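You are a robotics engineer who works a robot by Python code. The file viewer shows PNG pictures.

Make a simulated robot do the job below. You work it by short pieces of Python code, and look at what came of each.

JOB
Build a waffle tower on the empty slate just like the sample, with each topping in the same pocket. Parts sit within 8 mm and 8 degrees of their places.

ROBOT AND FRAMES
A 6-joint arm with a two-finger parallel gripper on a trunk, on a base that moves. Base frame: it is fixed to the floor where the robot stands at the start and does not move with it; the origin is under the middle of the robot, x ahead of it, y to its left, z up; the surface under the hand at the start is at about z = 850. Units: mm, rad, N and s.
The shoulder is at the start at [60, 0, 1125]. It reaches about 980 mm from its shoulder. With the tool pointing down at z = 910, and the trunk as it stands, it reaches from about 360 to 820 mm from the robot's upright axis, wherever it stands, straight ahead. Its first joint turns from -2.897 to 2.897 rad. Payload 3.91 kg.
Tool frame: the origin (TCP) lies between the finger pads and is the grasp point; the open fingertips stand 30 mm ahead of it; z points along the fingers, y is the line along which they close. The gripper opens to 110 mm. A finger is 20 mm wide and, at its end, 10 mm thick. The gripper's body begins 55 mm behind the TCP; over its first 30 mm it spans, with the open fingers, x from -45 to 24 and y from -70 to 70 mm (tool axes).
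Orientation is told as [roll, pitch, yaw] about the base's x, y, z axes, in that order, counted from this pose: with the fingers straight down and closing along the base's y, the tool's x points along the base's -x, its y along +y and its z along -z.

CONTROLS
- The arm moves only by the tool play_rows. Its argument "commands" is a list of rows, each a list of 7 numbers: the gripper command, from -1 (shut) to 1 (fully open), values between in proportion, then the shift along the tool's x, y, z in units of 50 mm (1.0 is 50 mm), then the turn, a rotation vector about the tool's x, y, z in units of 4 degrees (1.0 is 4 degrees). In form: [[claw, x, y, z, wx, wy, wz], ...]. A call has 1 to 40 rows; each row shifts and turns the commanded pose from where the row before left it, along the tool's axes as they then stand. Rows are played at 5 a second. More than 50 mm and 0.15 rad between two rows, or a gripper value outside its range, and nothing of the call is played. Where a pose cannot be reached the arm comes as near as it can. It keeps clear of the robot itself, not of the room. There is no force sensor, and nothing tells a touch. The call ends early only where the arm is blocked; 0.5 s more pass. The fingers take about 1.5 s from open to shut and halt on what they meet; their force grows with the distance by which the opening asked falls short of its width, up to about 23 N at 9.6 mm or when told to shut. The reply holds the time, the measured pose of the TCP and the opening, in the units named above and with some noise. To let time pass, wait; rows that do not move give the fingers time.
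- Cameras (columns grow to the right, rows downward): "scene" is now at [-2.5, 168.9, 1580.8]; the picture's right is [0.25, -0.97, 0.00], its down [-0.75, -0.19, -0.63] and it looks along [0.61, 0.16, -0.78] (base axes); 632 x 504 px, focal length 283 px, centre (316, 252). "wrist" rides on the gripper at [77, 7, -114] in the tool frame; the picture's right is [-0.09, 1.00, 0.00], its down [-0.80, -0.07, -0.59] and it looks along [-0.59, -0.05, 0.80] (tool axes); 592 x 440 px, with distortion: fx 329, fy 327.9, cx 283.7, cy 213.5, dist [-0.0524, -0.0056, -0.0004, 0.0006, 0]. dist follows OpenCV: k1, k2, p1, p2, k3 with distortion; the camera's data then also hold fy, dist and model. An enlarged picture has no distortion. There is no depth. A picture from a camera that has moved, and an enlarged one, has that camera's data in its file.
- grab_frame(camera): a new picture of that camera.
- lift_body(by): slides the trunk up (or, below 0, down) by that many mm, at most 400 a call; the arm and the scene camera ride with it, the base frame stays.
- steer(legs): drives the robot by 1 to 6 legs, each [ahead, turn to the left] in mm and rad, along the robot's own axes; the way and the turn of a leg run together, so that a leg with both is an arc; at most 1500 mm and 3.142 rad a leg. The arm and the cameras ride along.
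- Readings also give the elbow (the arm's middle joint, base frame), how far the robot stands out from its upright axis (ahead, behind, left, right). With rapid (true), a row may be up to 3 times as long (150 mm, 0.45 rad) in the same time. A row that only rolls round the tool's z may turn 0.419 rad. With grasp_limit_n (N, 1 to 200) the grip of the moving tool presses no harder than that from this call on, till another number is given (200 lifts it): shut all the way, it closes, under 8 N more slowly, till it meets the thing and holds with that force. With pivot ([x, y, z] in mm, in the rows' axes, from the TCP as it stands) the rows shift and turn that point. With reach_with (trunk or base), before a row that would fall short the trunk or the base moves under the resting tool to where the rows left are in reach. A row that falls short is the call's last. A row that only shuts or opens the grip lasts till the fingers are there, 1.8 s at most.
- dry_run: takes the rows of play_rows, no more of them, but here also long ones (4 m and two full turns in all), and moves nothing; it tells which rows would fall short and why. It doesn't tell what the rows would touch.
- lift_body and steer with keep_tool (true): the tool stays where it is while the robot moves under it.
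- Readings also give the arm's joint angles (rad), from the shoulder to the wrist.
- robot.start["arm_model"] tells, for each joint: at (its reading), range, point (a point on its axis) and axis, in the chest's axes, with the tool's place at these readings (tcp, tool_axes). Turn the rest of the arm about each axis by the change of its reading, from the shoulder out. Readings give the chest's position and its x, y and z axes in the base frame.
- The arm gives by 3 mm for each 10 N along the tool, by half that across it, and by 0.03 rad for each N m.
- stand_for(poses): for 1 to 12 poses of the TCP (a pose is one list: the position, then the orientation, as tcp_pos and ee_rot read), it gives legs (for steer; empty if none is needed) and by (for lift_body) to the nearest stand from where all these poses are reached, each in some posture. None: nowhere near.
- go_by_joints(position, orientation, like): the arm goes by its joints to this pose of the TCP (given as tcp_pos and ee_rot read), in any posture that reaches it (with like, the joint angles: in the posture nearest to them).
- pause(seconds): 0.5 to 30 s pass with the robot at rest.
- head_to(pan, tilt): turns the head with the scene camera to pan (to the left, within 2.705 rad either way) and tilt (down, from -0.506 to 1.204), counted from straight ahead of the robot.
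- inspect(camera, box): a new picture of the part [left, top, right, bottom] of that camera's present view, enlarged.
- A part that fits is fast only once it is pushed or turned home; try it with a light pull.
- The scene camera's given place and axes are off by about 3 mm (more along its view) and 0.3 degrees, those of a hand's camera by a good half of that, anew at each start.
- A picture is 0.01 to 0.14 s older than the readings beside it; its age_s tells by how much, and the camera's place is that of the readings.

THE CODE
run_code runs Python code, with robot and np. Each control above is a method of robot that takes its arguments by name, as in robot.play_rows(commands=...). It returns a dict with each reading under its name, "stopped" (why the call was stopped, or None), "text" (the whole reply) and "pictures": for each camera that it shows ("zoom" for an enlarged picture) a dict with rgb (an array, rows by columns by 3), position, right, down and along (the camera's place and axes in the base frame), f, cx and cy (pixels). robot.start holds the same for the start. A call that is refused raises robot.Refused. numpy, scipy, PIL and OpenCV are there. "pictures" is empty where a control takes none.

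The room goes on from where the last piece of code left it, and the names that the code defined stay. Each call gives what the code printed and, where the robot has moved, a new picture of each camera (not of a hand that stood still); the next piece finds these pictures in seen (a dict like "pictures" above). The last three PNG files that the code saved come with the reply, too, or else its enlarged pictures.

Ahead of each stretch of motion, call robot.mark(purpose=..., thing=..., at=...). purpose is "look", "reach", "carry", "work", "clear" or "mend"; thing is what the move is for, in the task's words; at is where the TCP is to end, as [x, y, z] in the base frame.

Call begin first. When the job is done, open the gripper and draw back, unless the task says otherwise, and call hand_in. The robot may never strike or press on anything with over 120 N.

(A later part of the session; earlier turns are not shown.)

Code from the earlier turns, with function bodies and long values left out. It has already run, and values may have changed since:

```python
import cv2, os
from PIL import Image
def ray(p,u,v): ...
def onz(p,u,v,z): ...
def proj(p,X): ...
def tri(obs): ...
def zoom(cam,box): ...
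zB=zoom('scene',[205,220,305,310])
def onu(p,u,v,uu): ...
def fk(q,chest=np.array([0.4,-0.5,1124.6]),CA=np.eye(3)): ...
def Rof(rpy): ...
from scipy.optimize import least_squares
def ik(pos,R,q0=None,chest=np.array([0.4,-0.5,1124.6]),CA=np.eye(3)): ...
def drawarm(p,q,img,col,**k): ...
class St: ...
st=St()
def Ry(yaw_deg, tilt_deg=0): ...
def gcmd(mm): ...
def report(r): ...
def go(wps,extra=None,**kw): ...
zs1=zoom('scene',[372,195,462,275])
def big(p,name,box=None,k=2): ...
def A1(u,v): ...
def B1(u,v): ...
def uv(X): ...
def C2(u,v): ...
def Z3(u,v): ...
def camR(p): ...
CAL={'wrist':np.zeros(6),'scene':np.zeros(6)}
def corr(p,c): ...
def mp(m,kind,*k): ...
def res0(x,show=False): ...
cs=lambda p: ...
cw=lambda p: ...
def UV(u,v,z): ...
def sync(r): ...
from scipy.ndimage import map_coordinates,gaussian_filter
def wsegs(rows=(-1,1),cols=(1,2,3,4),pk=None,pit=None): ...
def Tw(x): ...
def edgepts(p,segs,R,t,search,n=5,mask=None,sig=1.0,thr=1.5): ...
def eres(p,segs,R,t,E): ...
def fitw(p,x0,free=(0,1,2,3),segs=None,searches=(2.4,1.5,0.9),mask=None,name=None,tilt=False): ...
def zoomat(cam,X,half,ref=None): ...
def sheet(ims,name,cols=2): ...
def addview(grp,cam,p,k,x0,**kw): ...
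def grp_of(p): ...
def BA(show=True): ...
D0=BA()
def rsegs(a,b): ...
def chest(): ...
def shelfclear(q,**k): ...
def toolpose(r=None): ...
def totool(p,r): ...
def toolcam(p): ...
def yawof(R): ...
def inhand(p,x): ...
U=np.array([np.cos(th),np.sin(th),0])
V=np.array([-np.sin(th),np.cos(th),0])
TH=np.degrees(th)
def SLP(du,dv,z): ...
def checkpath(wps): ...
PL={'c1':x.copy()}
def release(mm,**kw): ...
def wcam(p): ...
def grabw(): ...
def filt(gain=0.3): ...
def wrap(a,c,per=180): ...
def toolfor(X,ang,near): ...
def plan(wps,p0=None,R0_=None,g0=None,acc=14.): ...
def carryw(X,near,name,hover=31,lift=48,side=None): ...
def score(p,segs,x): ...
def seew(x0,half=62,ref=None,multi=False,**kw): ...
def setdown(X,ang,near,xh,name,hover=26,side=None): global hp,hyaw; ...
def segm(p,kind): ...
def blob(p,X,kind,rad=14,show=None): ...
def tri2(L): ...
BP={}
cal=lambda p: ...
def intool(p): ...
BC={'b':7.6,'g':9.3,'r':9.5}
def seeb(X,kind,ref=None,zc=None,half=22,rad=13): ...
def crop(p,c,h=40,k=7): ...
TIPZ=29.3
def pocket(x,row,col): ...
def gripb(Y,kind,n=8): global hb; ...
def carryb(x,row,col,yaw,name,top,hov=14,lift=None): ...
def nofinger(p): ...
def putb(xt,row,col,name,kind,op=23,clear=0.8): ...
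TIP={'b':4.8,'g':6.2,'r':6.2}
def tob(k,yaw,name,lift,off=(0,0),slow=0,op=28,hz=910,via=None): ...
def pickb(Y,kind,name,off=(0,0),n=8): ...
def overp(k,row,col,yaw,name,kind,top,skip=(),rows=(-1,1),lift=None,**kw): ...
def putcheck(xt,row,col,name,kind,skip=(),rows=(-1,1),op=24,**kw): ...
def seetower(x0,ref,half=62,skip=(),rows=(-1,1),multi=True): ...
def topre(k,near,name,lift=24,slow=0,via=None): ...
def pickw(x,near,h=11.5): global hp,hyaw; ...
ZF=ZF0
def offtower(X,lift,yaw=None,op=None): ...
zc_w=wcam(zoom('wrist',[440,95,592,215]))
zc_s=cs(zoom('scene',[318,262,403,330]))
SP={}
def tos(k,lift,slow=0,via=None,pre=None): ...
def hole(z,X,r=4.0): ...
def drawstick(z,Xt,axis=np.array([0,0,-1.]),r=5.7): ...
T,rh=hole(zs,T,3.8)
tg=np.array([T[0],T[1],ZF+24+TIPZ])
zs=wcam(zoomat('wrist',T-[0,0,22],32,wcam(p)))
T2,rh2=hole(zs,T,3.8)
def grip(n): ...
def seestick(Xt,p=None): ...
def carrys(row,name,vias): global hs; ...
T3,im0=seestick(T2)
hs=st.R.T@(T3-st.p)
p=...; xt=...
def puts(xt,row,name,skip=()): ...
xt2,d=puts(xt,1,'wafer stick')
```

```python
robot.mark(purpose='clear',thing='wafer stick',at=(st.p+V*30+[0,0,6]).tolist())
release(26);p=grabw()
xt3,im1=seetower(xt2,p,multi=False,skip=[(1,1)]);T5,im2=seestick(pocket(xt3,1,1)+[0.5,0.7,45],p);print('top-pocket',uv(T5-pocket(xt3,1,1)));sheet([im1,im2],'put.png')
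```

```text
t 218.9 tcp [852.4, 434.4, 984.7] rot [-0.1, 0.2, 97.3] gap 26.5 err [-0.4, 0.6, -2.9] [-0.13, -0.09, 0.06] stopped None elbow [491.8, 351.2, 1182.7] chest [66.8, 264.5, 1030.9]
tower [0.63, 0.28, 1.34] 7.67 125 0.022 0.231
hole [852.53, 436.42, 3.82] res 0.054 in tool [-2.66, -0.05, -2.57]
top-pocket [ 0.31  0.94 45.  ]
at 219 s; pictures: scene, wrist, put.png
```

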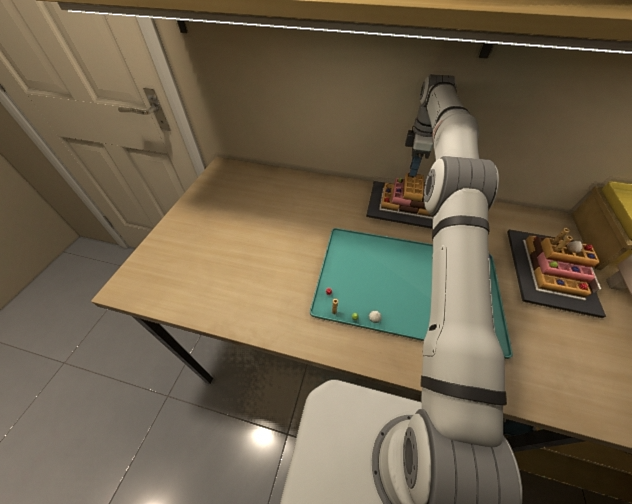

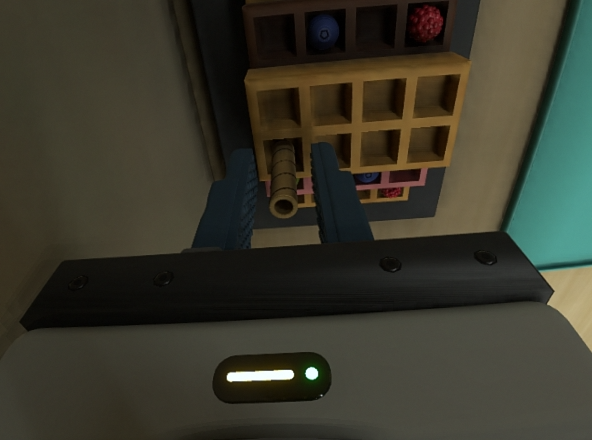

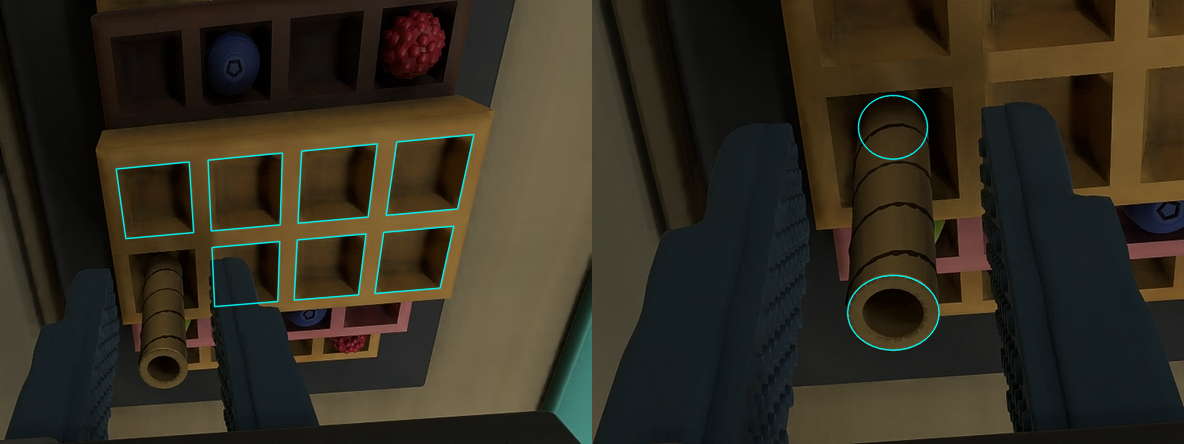

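```python
PL['top'][:2]+=(xt3[:2]-PL['top'][:2])*0.5
pre=[dict(p=st.p+V*36+[0,0,5],r=9,v=12)]
zs=tos('s2',0,pre=pre,via=[dict(p=SLP(-75,72,990),r=30)])
T,rh=hole(zs,SP['s2']+[0.5,-1.3,0],3.8);im0=drawstick(zs,T,r=5.9)
if abs(rh-3.8)<0.2:
    tg=np.array([T[0],T[1],ZF+24+TIPZ])-V*1.0
    robot.mark(purpose='reach',thing='wafer stick',at=tg.tolist())
    go([dict(p=tg+[0,0,32],v=8),dict(p=tg,v=10)]);p=filt()
    T2,im1=seestick(T,p);sheet([im0,im1],'a.png')
else: Image.fromarray(im0).save('a.png')
```

```text
rows 18 shelf 28 ikerr 0.0 q end [-0.66, 0.1, 0.0, 2.39, -0.0, 0.65, -0.9]
t 222.8 tcp [356.9, 512.0, 951.2] rot [-0.1, -0.2, 97.4] gap 26.5 err [-0.9, 1.2, 1.2] [0.18, -0.03, 0.13] stopped None elbow [181.2, 331.6, 1423.1] chest [66.6, 264.6, 1030.9]
filt [-1.7, 0.3, 1.1] [0.16, 0.03, 0.1]
hole [359.6, 509.52, 3.85] res 0.045 in tool [1.71, -2.11, 40.04]
t 224.4 tcp [359.6, 508.9, 907.7] rot [0.1, -0.2, 97.4] gap 26.5 err [-0.1, 0.4, -0.6] [0.12, 0.07, 0.1] stopped None elbow [208.1, 353.5, 1414.5] chest [66.7, 264.7, 1030.9]
filt [-0.4, 0.8, -0.8] [0.09, 0.15, 0.02]
hole [358.41, 510.78, 3.78] res 0.05 in tool [-2.14, 0.92, -2.24]
at 224 s; pictures: scene, wrist, a.png
```

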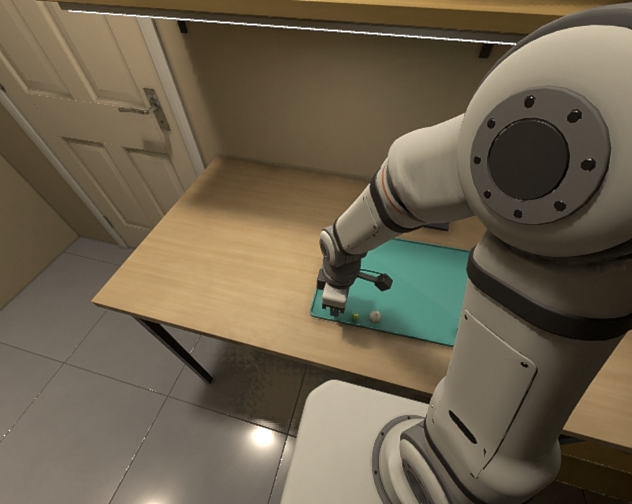

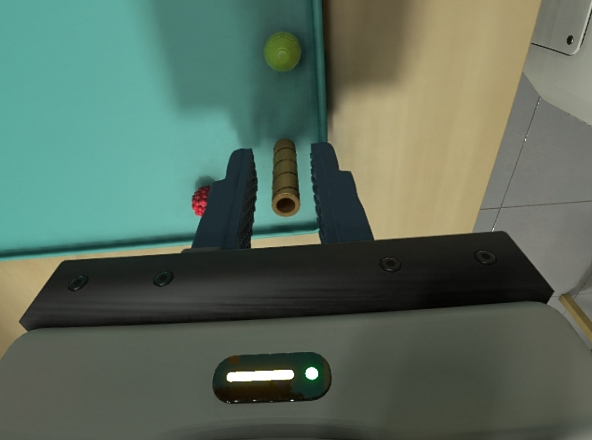

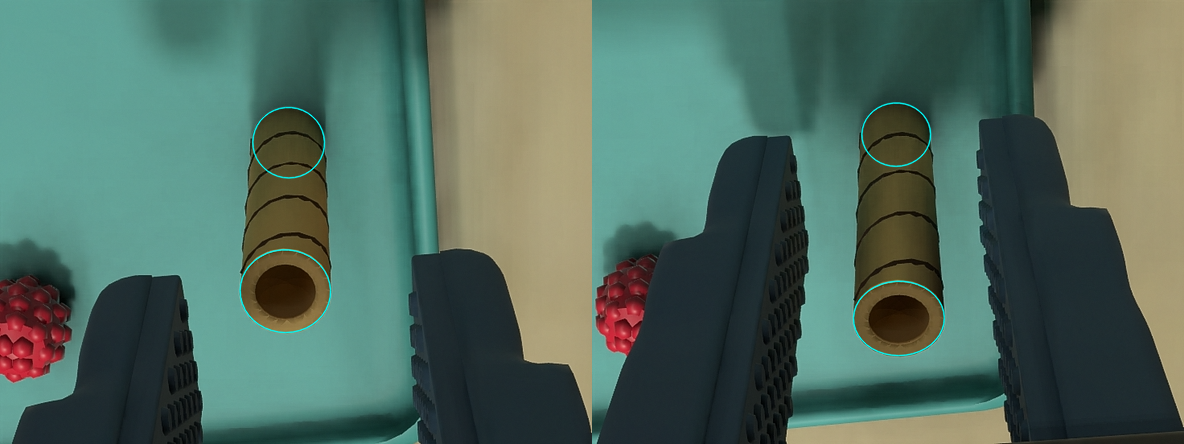

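```python
grip(8);T3,im0=seestick(T2);hs=st.R.T@(T3-st.p);hs[1]=0;print(hs)
if 10.5<st.last['finger_gap']<12.8:
    p=carrys(-1,'wafer stick',[(-85,-6,18,42),(-15,-20,21,28)])
    if p is not None:
        xt,im1=seetower(PL['top'],p,skip=[(1,1)]);T4,im2=seestick(st.p+st.R@hs,p);print('stick-pocket',uv(T4-[0,0,55]-pocket(xt,-1,1)));sheet([im0,im2,im1],'a.png')
```

```text
t 226.1 tcp [359.7, 509.2, 907.5] rot [0.2, -0.1, 97.3] gap 11.2 err [0.1, 0.4, -0.6] [0.01, 0.19, 0.04] stopped None elbow [208.1, 353.5, 1414.5] chest [66.6, 264.5, 1030.9]
hole [359.2, 511.01, 3.77] res 0.045 in tool [-2.27, 0.1, -2.24]
[-2.27  0.   -2.24]
rows 19 shelf 18 ikerr 0.0 q end [-0.05, 1.08, 0.0, 0.52, 0.0, 1.54, -1.51]
every row is in reach
t 230.5 tcp [857.1, 408.6, 1003.8] rot [0.2, -0.1, 97.3] gap 11.2 err [1.4, 0.3, -0.8] [0.08, 0.24, 0.07] stopped None elbow [494.3, 338.6, 1179.5] chest [66.7, 264.5, 1030.9]
filt [1.7, 0.0, -0.6] [0.09, 0.26, 0.07]
tower [-0.46, 0.55, 0.57] 7.72 105 0.027 0.222
hole [855.74, 410.72, 3.85] res 0.079 in tool [-2.41, 0.18, -2.24]
stick-pocket [ 0.63 -0.74  7.25]
at 230 s; pictures: scene, wrist, a.png
```

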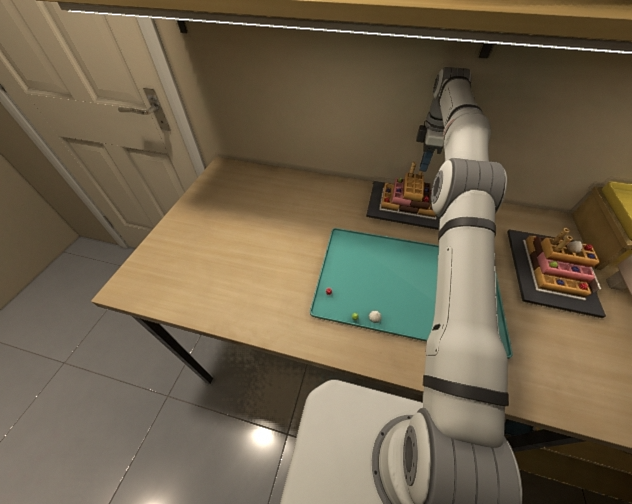

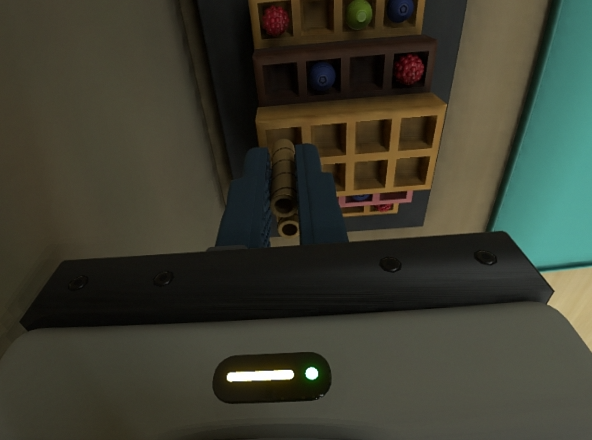

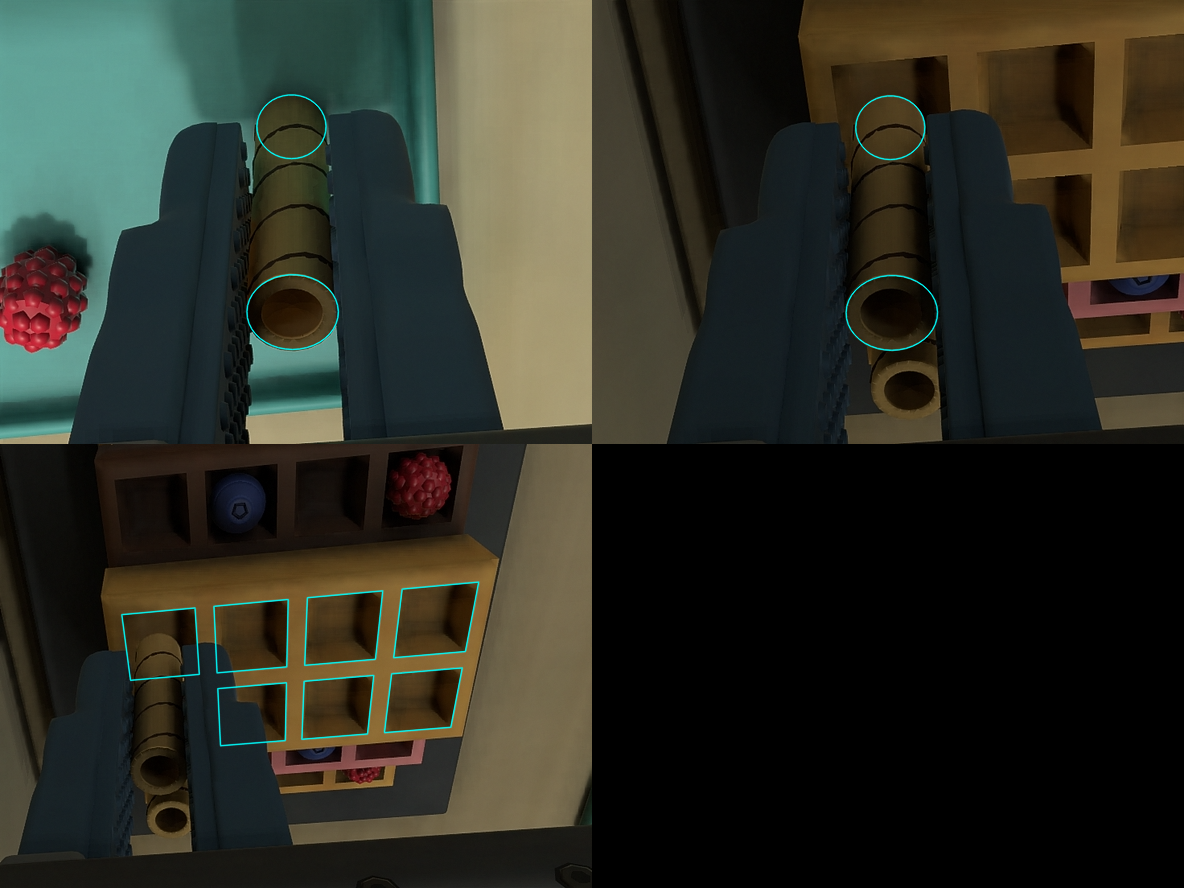

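```python
xt2,d=puts(xt,-1,'wafer stick',skip=[(1,1)])
if np.abs(d[:2]).max()<2.5 and d[2]<-8.8:
    robot.mark(purpose='clear',thing='wafer stick',at=(st.p-V*30+[0,0,6]).tolist())
    release(26);p=grabw()
    xt3,im1=seetower(xt2,p,multi=False,skip=[(1,1),(-1,1)]);T5,im2=seestick(pocket(xt3,-1,1)+[0,0,45],p);print('top-pocket',uv(T5-pocket(xt3,-1,1)));sheet([im1,im2],'put.png')
```

```text
t 231.7 tcp [855.5, 410.2, 985.8] rot [0.2, -0.1, 97.3] gap 11.2 err [0.2, 1.1, -0.4] [0.06, 0.17, 0.05] stopped None elbow [491.2, 338.3, 1184.7] chest [66.9, 264.5, 1030.9]
filt [0.6, 0.5, 0.2] [0.07, 0.18, -0.01]
tower [-0.01, -0.64, -1.06] 7.69 93 0.024 0.21
hole [854.95, 411.58, 3.86] res 0.066 in tool [-2.41, 0.18, -2.24]
foot-pocket [ 0.04  0.87 -9.8 ]
t 232.2 tcp [855.6, 410.2, 985.3] rot [0.2, -0.1, 97.3] gap 26.6 err [0.2, 1.0, -1.0] [0.04, 0.13, 0.05] stopped None elbow [491.2, 338.3, 1184.7] chest [66.8, 264.5, 1030.9]
tower [-0.09, -0.04, 0.32] 7.67 79 0.022 0.208
hole [854.71, 411.74, 3.84] res 0.053 in tool [-2.6, 0.39, -2.37]
top-pocket [-0.07  1.1  45.  ]
at 232 s; pictures: scene, wrist, put.png
```

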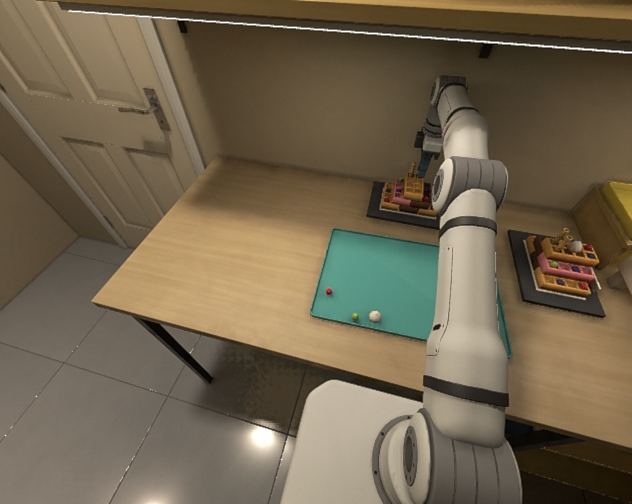

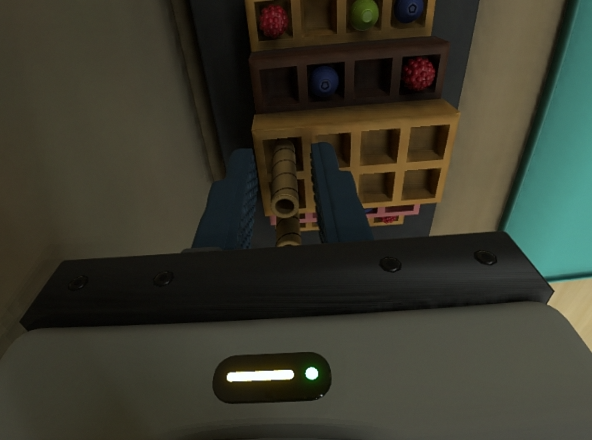

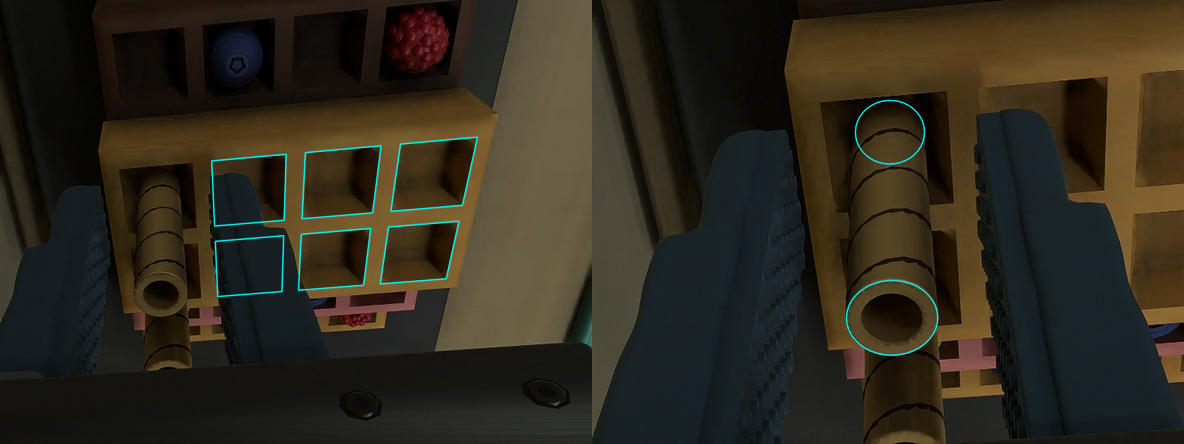

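```python
def tob2(k,yaw,name,pre,op=26,hz=910,off=(0,0)):
    X=BP[k].copy();X[2]=ZF+BC[k[0]];R=Ry(yaw);tg=np.array([X[0],X[1],hz])+U*off[0]+V*off[1]
    d=pre[-1]['p']-tg;d[2]=0;d/=np.linalg.norm(d)
    wps=pre+[dict(p=tg+d*14+[0,0,18],R=R,g=gcmd(op),r=25),dict(p=tg,v=18)]
    if not checkpath(wps):return None,None
    print('q at grip',ik(np.r_[X[:2],ZF+TIP[k[0]]+TIPZ],R,st.last['joint angles'],**chest()))
    robot.mark(purpose='reach',thing=name,at=[tg[0],tg[1],ZF+TIP[k[0]]+TIPZ])
    go(wps);p=filt();print('expected',X);return seeb(X,k[0],p)
Y,im=tob2('b6',TH+90,'blueberry',[dict(p=st.p-V*35+[0,0,5],r=9,v=12),dict(p=SLP(-75,-75,985),r=30)],off=(1.5,0))
if Y is not None and pickb(Y,'b','blueberry'):
    xt,Yh=overp('top',1,4,TH+90,'blueberry','b',944,skip=[(1,1),(-1,1)],lift=st.p[2]+45)
```

```text
rows 18 shelf 25 ikerr 0.0 q end [0.3, 0.13, 0.0, 2.52, 0.0, 0.49, -1.86]
q at grip (array([ 0.3 ,  0.19,  0.  ,  2.53,  0.  ,  0.42, -1.86]), np.float64(4.657628901275815e-13))
t 236.3 tcp [422.4, 222.2, 909.0] rot [0.2, -0.1, 97.3] gap 26.6 err [1.6, -1.7, -1.0] [0.08, 0.24, 0.07] stopped None elbow [219.1, 257.0, 1423.0] chest [66.7, 264.5, 1030.9]
filt [1.2, -1.7, -0.4] [0.11, 0.21, 0.04]
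expected [419.34 223.71 862.6 ]
berry [418.95, 224.24, 862.6] size [15.8, 16.3] in tool [-1.09, 2.08, 47.28]
t 237.5 tcp [418.8, 225.0, 889.3] rot [0.2, -0.2, 97.3] gap 26.6 err [-0.1, 0.8, 0.2] [0.17, 0.19, 0.06] stopped None elbow [239.3, 252.5, 1415.7] chest [66.5, 264.5, 1030.9]
filt [-0.2, -0.1, -0.1] [0.1, 0.12, 0.05]
berry [420.59, 223.65, 862.6] size [15.7, 16.3] in tool [0.8, -1.66, 26.45]
t 239.0 tcp [419.3, 224.8, 889.8] rot [0.1, 0.3, 97.3] gap 15.3 err [0.4, 0.6, 0.7] [-0.42, -0.03, 0.05] stopped None elbow [236.3, 253.8, 1417.2] chest [66.6, 264.5, 1030.9]
berry [418.98, 223.65, 862.6] size [15.2, 16.3] in tool [0.59, -0.06, 26.45]
rows 16 shelf 21 ikerr 0.0 q end [-0.09, 0.79, 0.0, 1.14, 0.0, 1.21, -1.47]
t 242.7 tcp [776.3, 428.3, 987.7] rot [0.0, 0.3, 97.3] gap 15.3 err [-1.5, 2.0, -0.6] [-0.34, -0.04, 0.07] stopped None elbow [424.9, 344.3, 1286.7] chest [66.8, 264.6, 1030.9]
filt [-1.2, 1.7, 0.1] [-0.31, -0.07, 0.01]
tower [1.22, -0.42, 0.41] 7.69 98 0.022 0.22
berry [777.66, 426.18, 961.88] size [15.9, 16.3] in tool [0.65, -0.15, 26.45]
berry-pocket [-1.23  1.23 17.67] hb [ 0.59  0.   26.45]
at 243 s; pictures: scene, wrist, a.png
```

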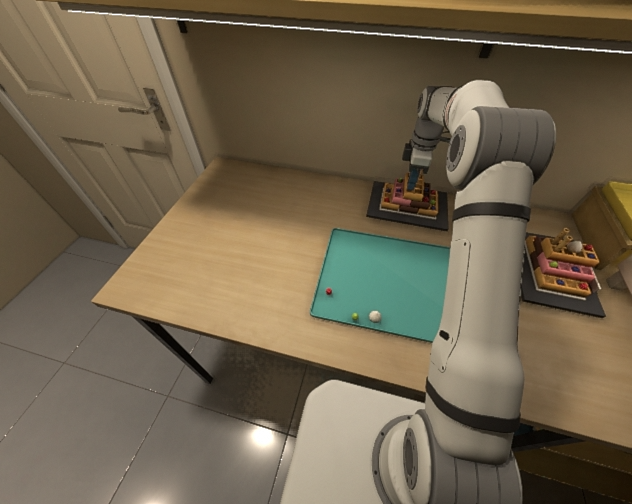

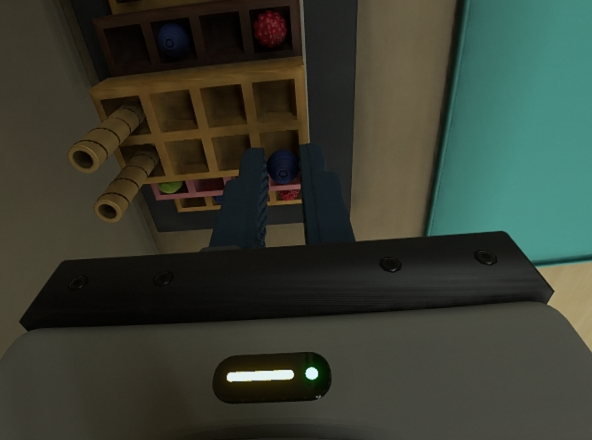

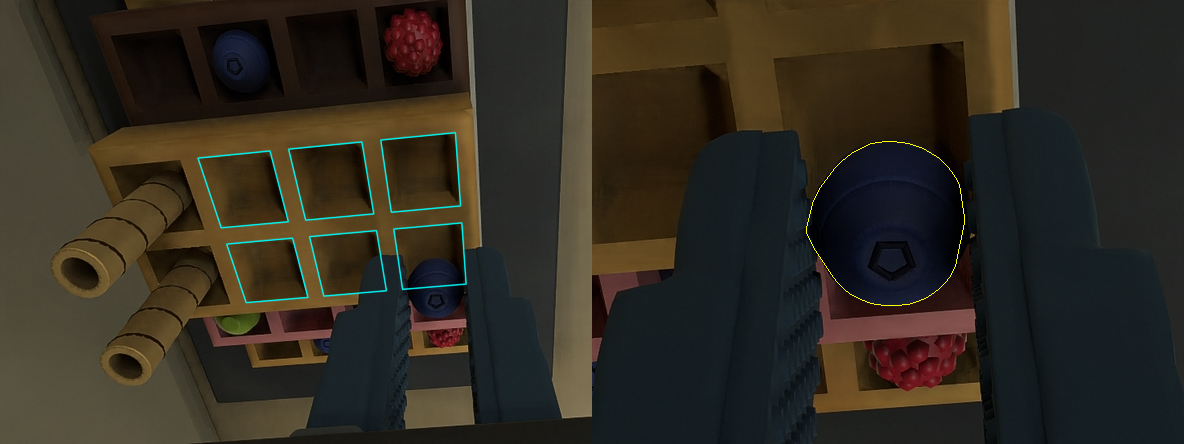

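```python
sk=[(1,1),(-1,1)]
if putcheck(xt,1,4,'blueberry','b',skip=sk,op=23):
    Y,im=tob('r2',TH+90,'raspberry',19,via=offtower(BP['r2'],19,op=28))
    if Y is not None and pickb(Y,'r','raspberry'):
        xt,Yh=overp('top',-1,4,TH+90,'raspberry','r',945,skip=sk+[(1,4)],lift=st.p[2]+45)
```

```text
t 243.9 tcp [779.0, 426.3, 974.5] rot [-0.1, 0.3, 97.3] gap 15.0 err [0.0, 0.6, 0.2] [-0.24, -0.08, 0.01] stopped None elbow [431.6, 343.6, 1282.7] chest [66.7, 264.5, 1031.0]
t 244.4 tcp [779.2, 426.4, 974.5] rot [-0.1, 0.3, 97.3] gap 23.2 err [0.2, 0.7, 0.2] [-0.24, -0.08, 0.01] stopped None elbow [431.6, 343.6, 1282.7] chest [66.7, 264.5, 1030.9]
filt [0.2, 0.2, 0.6] [-0.23, -0.05, -0.01]
tower [-0.89, 0.12, -0.02] 7.74 81 0.019 0.216
tips over rim 0.94
berry [778.62, 425.53, 941.79] size [15.6, 15.9] in tool [0.08, 0.41, 32.64]
berry-pocket [ 0.53  0.26 -2.4 ]
rows 14 shelf 25 ikerr 0.0 q end [-0.64, 0.29, 0.0, 2.26, -0.0, 0.58, -0.92]
t 247.6 tcp [403.4, 543.1, 907.7] rot [-0.2, 0.0, 97.3] gap 28.3 err [0.2, -0.1, -2.3] [0.03, -0.23, 0.02] stopped None elbow [236.1, 378.6, 1404.3] chest [66.7, 264.6, 1030.9]
filt [-0.0, -0.5, -1.5] [0.02, -0.2, -0.02]
expected [403.19 543.21 864.5 ]
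berry [403.6, 542.45, 864.5] size [14.8, 17.7] in tool [0.65, -0.3, 45.05]
t 248.7 tcp [404.6, 542.8, 889.3] rot [-0.2, 0.0, 97.3] gap 28.3 err [1.0, 0.3, -1.2] [0.02, -0.11, 0.02] stopped None elbow [246.4, 389.5, 1395.6] chest [66.7, 264.6, 1030.9]
filt [0.4, -0.2, -0.6] [0.01, -0.07, -0.02]
berry [403.66, 542.48, 864.5] size [14.2, 18.2] in tool [-0.08, 0.08, 25.82]
t 250.5 tcp [404.9, 542.9, 889.4] rot [-0.2, 0.0, 97.3] gap 16.0 err [1.2, 0.5, -0.9] [0.01, -0.09, 0.03] stopped None elbow [246.4, 389.5, 1395.6] chest [66.6, 264.5, 1030.9]
berry [403.1, 542.41, 864.5] size [15.4, 18.1] in tool [-0.08, 0.64, 25.82]
rows 16 shelf 21 ikerr 0.0 q end [-0.06, 0.78, 0.0, 1.15, 0.0, 1.21, -1.5]
t 254.2 tcp [781.1, 401.3, 986.9] rot [0.1, -0.1, 97.3] gap 16.0 err [0.0, 0.4, -1.4] [0.11, 0.07, 0.02] stopped None elbow [429.3, 332.8, 1289.1] chest [66.7, 264.5, 1030.9]
filt [-0.1, 0.1, -0.8] [0.04, 0.03, -0.01]
tower [0.4, 0.16, 0.65] 7.81 46 0.022 0.196
berry [780.97, 400.94, 962.25] size [15.9, 18.6] in tool [-0.02, 0.07, 25.82]
berry-pocket [-0.61  0.16 17.8 ] hb [-0.08  0.   25.82]
at 254 s; pictures: scene, wrist, put.png, a.png
```

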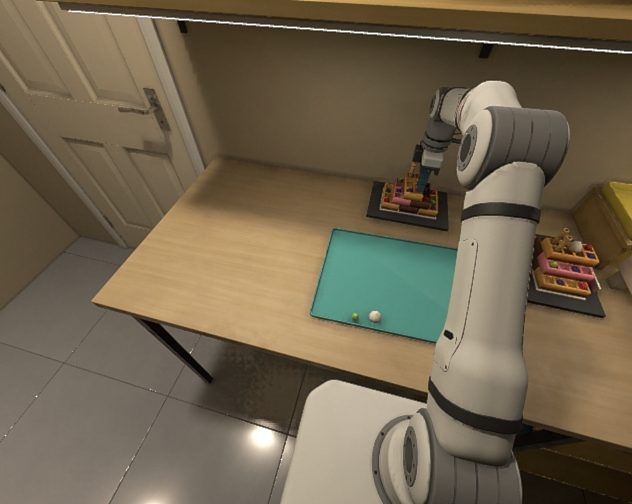

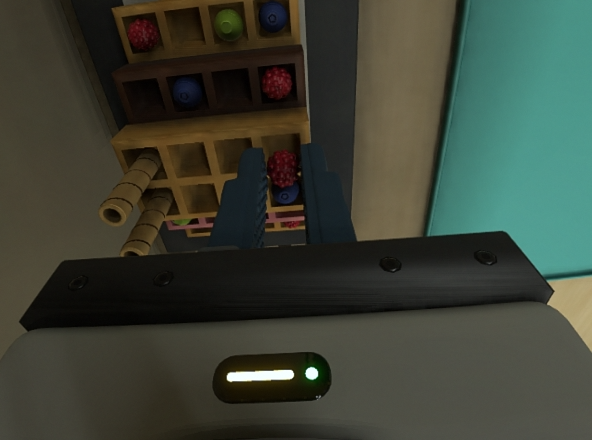

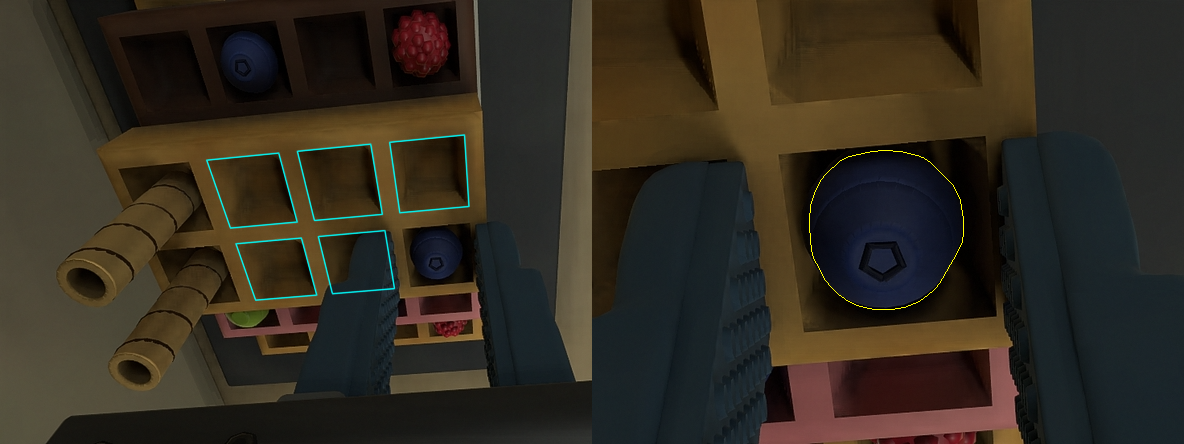

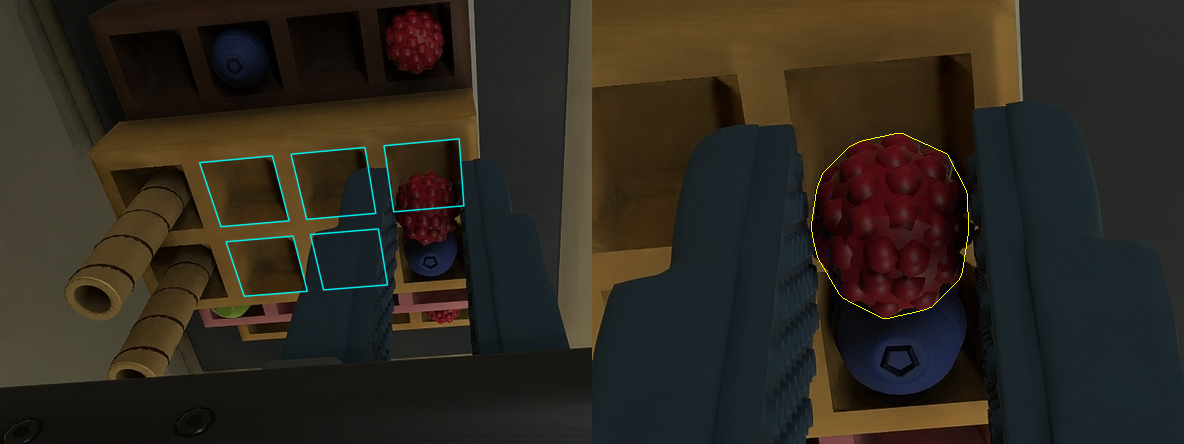

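```python
print(putcheck(xt,-1,4,'raspberry','r',skip=sk+[(1,4)]))
big(zc_s,'c1.png',(360,340,490,470),6);big(zc_w,'c2.png',(80,80,330,310),3);big(zB,'c3.png',(335,360,430,450),8)
sheet([np.array(Image.open(n)) for n in ('c1.png','c2.png','c3.png')]+[np.array(Image.fromarray(zs1['rgb']).crop((280,105,385,210)).resize((735,735),Image.LANCZOS))],'a.png')
for n in ('c1.png','c2.png','c3.png'):os.remove(n)
```

```text
t 255.0 tcp [781.0, 401.0, 974.0] rot [0.1, -0.1, 97.3] gap 16.0 err [-0.6, 0.2, -0.5] [0.09, 0.06, 0.02] stopped None elbow [432.1, 333.3, 1285.4] chest [66.9, 264.5, 1030.9]
t 255.6 tcp [781.1, 401.1, 973.8] rot [0.1, -0.1, 97.3] gap 24.7 err [-0.5, 0.3, -0.7] [0.09, 0.06, 0.02] stopped None elbow [430.4, 332.1, 1281.8] chest [66.8, 264.5, 1030.9]
filt [0.3, 0.7, -0.5] [0.03, -0.03, -0.03]
tower [-0.44, -0.58, -0.28] 7.77 29 0.016 0.169
tips over rim 0.99
berry [780.27, 400.21, 943.66] size [18.2, 18.9] in tool [0.54, 1.47, 30.79]
berry-pocket [-0.87  0.02 -0.5 ]
True
at 256 s; pictures: scene, wrist, put.png, a.png
```

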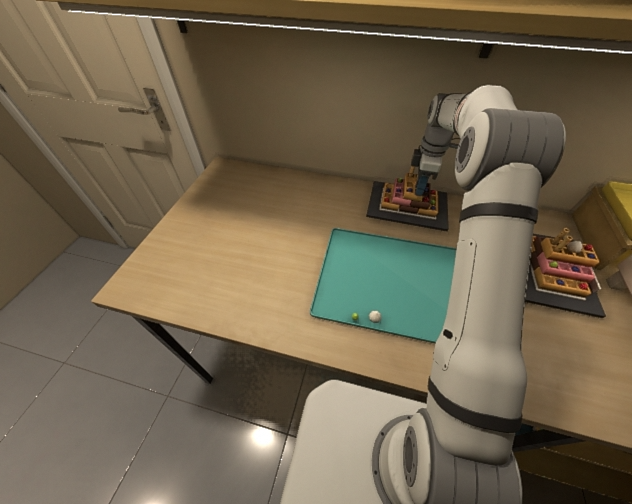

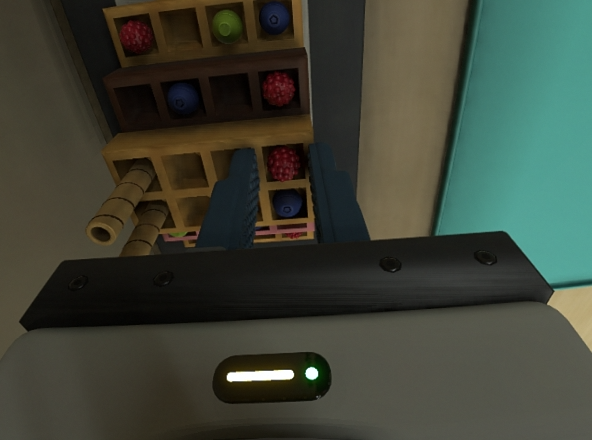

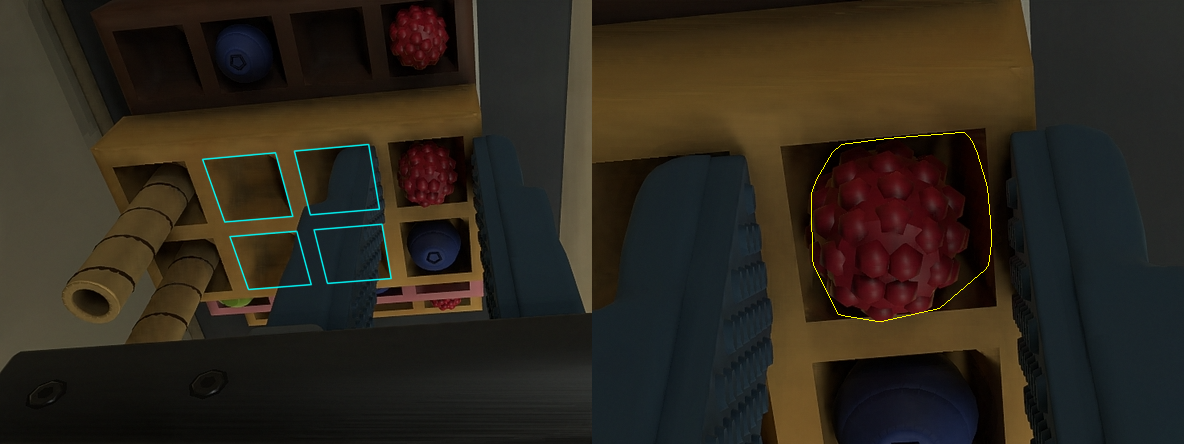

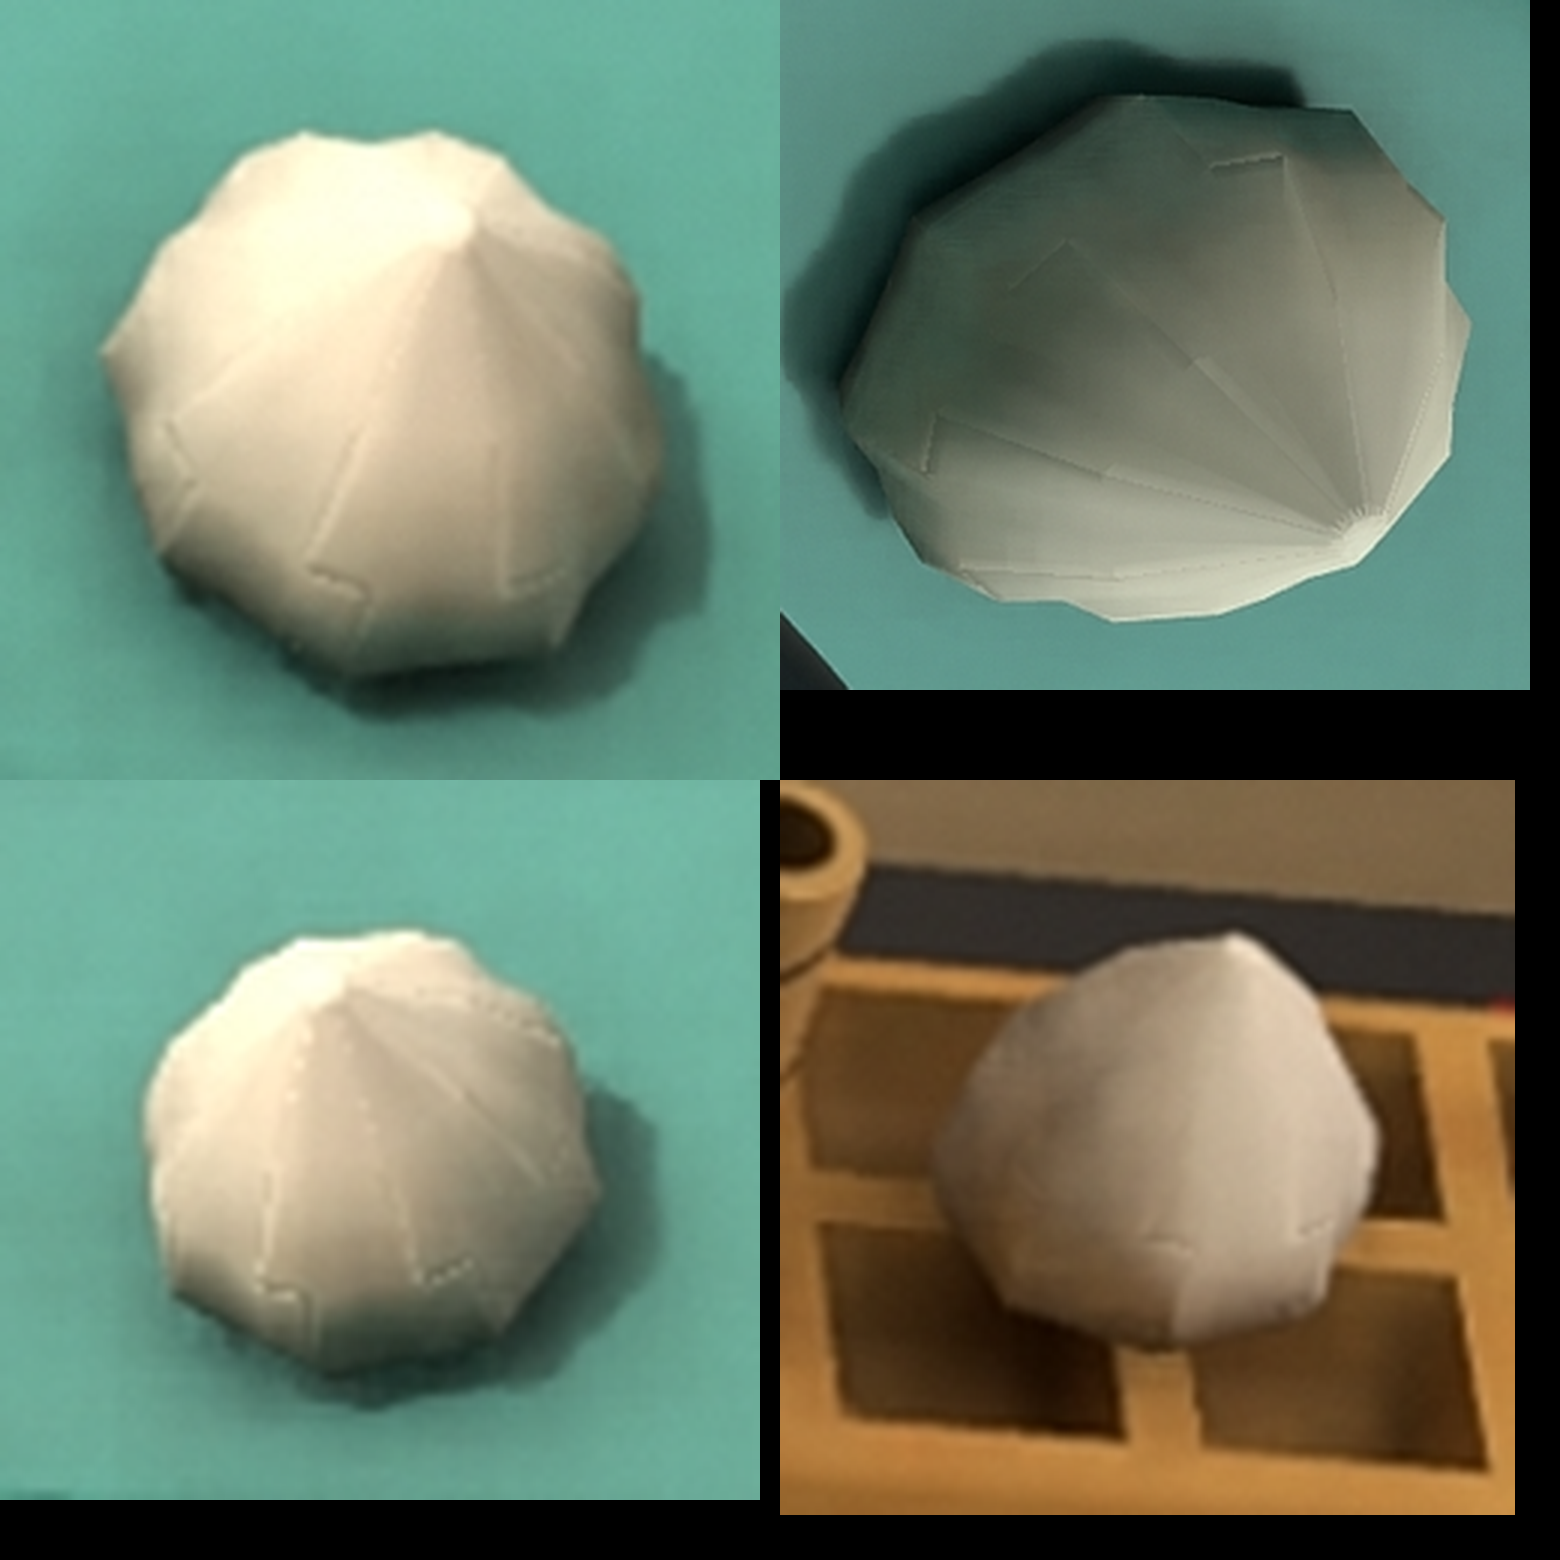

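```python
f1=lambda u,v:(zc_s,360+(u+.5)/6-.5,340+(v+.5)/6-.5)
f2=lambda u,v:(zc_w,80+(u-780+.5)/3-.5,80+(v+.5)/3-.5)
zBc=corr(zB,CAL['scene']+D0['g']['S0']);f3=lambda u,v:(zBc,335+(u+.5)/8-.5,360+(v-780+.5)/8-.5)
tip,e=tri([f1(450,222),f2(1358,535),f3(328,990)]);print('tip',tip,e,uv(tip))
for nm,o in [('ring a',[f1(348,675),f3(322,1372)]),('ring b',[f1(560,645),f3(505,1333)]),('ring c',[f1(163,552),f3(172,1292)]),('crease',[f1(310,568),f3(260,1282)])]:
    X,e=tri(o);print(nm,X,np.round(e,1),'r',np.linalg.norm(X[:2]-tip[:2]).round(1))
print('width',np.linalg.norm(onz(*f1(102,352),862)-onz(*f1(662,455),862)))
Ht=tip[2]-855;q=cal(zs1);Xs=onz(q,280+(1232-780)/7,105+(940-780)/7,864.2+78.3+Ht);print('sample cream - centre',uv(Xs-np.r_[D0['m'][:2],0]))
for tl in (0,-3,-5):
    for z in (886,920):
        qq,e=ik(np.r_[tip[:2],z],Ry(TH,tl),st.last['joint angles'],**chest());print(tl,z,qq.round(3).tolist(),round(e,2))
    qq,e=ik(PL['top'][:3]+[0,0,50],Ry(TH,tl),st.last['joint angles'],**chest());print('   top',qq.round(2).tolist(),round(e,2),round(shelfclear(qq,**chest())))
```

```text
tip [379.83 416.62 879.72] [0.7651967788026608, 1.3901503331212708, 0.9997705567846694] [429.52 365.19 879.72]
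ring a [362.54 413.76 859.89] [0.2 0.2] r 17.5
ring b [368.91 403.68 858.77] [0.3 0.3] r 16.9
ring c [364.91 424.77 861.39] [0.2 0.2] r 17.0
crease [363.85 417.39 867.47] [0.1 0.1] r 16.0
width 29.97739795118746
sample cream - centre [  2.95  -0.7  967.22]
0 886 [-0.379, 0.189, 0.0, 2.551, -0.0, 0.401, 0.39] 0.0
0 920 [-0.379, 0.089, 0.0, 2.527, -0.0, 0.526, 0.39] 0.0
   top [-0.07, 0.9, 0.0, 0.91, 0.0, 1.33, 0.08] 0.0 59
-3 886 [-0.366, 0.207, 0.0, 2.524, 0.043, 0.46, 0.337] 0.0
-3 920 [-0.366, 0.11, 0.0, 2.5, 0.035, 0.581, 0.346] 0.0
   top [-0.07, 0.94, 0.0, 0.83, 0.0, 1.42, 0.08] 0.0 69
-5 886 [-0.357, 0.219, 0.0, 2.505, 0.065, 0.499, 0.309] 0.0
-5 920 [-0.357, 0.124, 0.0, 2.482, 0.054, 0.617, 0.322] 0.0
   top [-0.07, 0.98, 0.0, 0.77, 0.01, 1.49, 0.08] 0.0 78
at 256 s; pictures: none, as the robot has not moved
```

```python
RC=Ry(TH,-3);Cc=np.array([tip[0]-0.5,tip[1],855.0])
def tcp_for(X,tiph): return X+[0,0,tiph]-RC[:,2]*TIPZ
tg=tcp_for(Cc,36);d=st.p-tg;d[2]=0;d/=np.linalg.norm(d)
wps=[dict(p=st.p+[0,0,22],r=10,v=18)]+offtower(Cc,22)+[dict(p=tg+d*14+[0,0,16],R=RC,g=gcmd(42),r=25),dict(p=tg,v=18)]
if checkpath(wps):
    robot.mark(purpose='reach',thing='cream',at=tcp_for(Cc,2).tolist());go(wps);p=filt()
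    zc=wcam(zoomat('wrist',Cc+[0,0,10],26,wcam(p)));Image.fromarray(zc['rgb']).resize((1184,888),Image.LANCZOS).save('a.png')
```

```text
rows 18 shelf 22 ikerr 0.0 q end [-0.36, 0.11, 0.0, 2.5, 0.03, 0.58, 0.35]
t 259.6 tcp [381.1, 416.2, 920.4] rot [-0.2, 2.8, 7.3] gap 42.3 err [0.2, -0.6, 0.1] [-0.2, -0.22, 0.02] stopped None elbow [198.6, 315.5, 1424.1] chest [66.7, 264.5, 1030.9]
filt [-0.4, -0.6, 0.4] [-0.19, -0.24, -0.05]
at 260 s; pictures: scene, wrist, a.png
```

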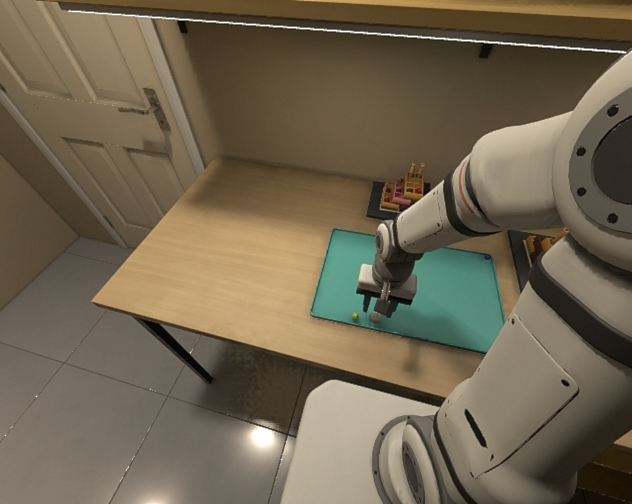

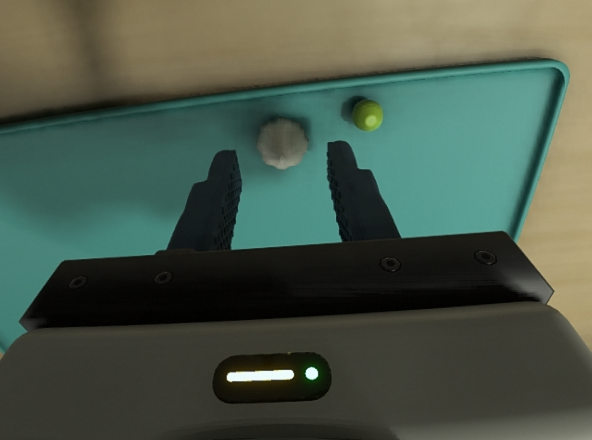

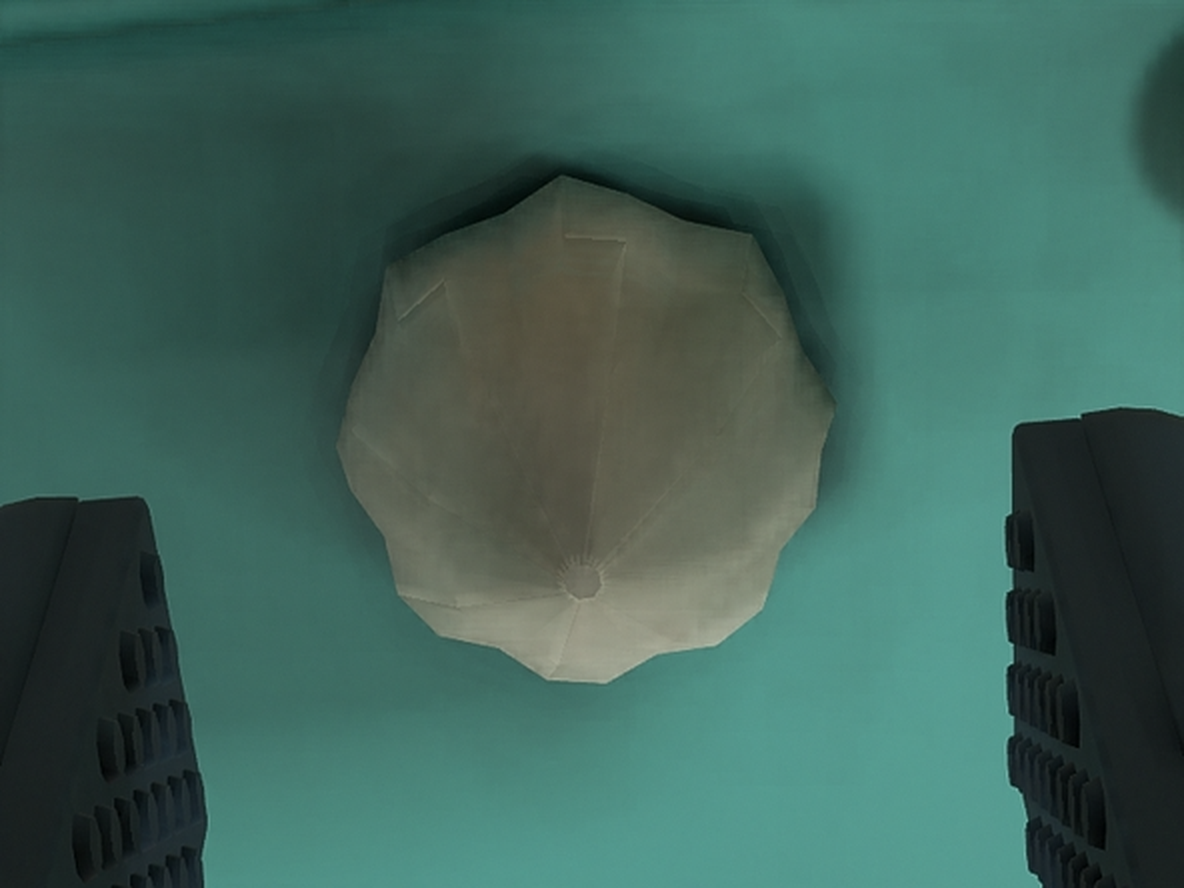

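```python
g2x=lambda u,v:((u+.5)/2-.5,(v+.5)/2-.5)
a=onz(zc,*g2x(836,403),859.5);b=onz(zc,*g2x(562,175),859.5);c_=onz(zc,*g2x(752,235),859.5);d_=onz(zc,*g2x(386,266),859.5)
P=np.array([a,b,c_,d_])[:,:2];s=np.linalg.lstsq(np.c_[2*P,np.ones(4)],(P**2).sum(1),rcond=None)[0];print('ring',s[:2],np.sqrt(s[2]+s[0]**2+s[1]**2))
for h in (24,25,26,27):print(h,onz(zc,*g2x(583,580),855+h))
Cc=np.r_[onz(zc,*g2x(583,580),880.5)[:2],855.0]
tg=tcp_for(Cc,2.2)
robot.mark(purpose='reach',thing='cream',at=tg.tolist())
go([dict(p=tg+[0,0,24],R=RC,v=8),dict(p=tg+[0,0,6],v=9),dict(p=tg,v=4)]);p=filt()
z0c=wcam(zoomat('wrist',Cc+[0,0,10],26,wcam(p)))
grip(8)
z1c=wcam(zoomat('wrist',Cc+[0,0,10],26,wcam(grabw())));sheet([z0c['rgb'],z1c['rgb']],'a.png')
```

```text
ring [379.7  415.78] 15.237393261193462
24 [381.16 415.88 879.  ]
25 [380.71 415.87 880.  ]
26 [380.27 415.86 881.  ]
27 [379.82 415.85 882.  ]
t 261.2 tcp [383.1, 415.4, 887.7] rot [-0.1, 2.8, 7.4] gap 42.3 err [1.1, -0.7, 1.2] [-0.09, -0.21, 0.12] stopped None elbow [230.8, 329.5, 1414.6] chest [66.6, 264.5, 1030.9]
filt [0.3, -0.7, 0.9] [-0.1, -0.14, 0.04]
t 262.7 tcp [383.3, 415.6, 887.2] rot [-0.1, 2.8, 7.4] gap 28.1 err [1.2, -0.3, 0.5] [-0.06, -0.16, 0.11] stopped None elbow [235.2, 328.0, 1415.5] chest [66.6, 264.5, 1030.9]
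at 263 s; pictures: scene, wrist, a.png
```

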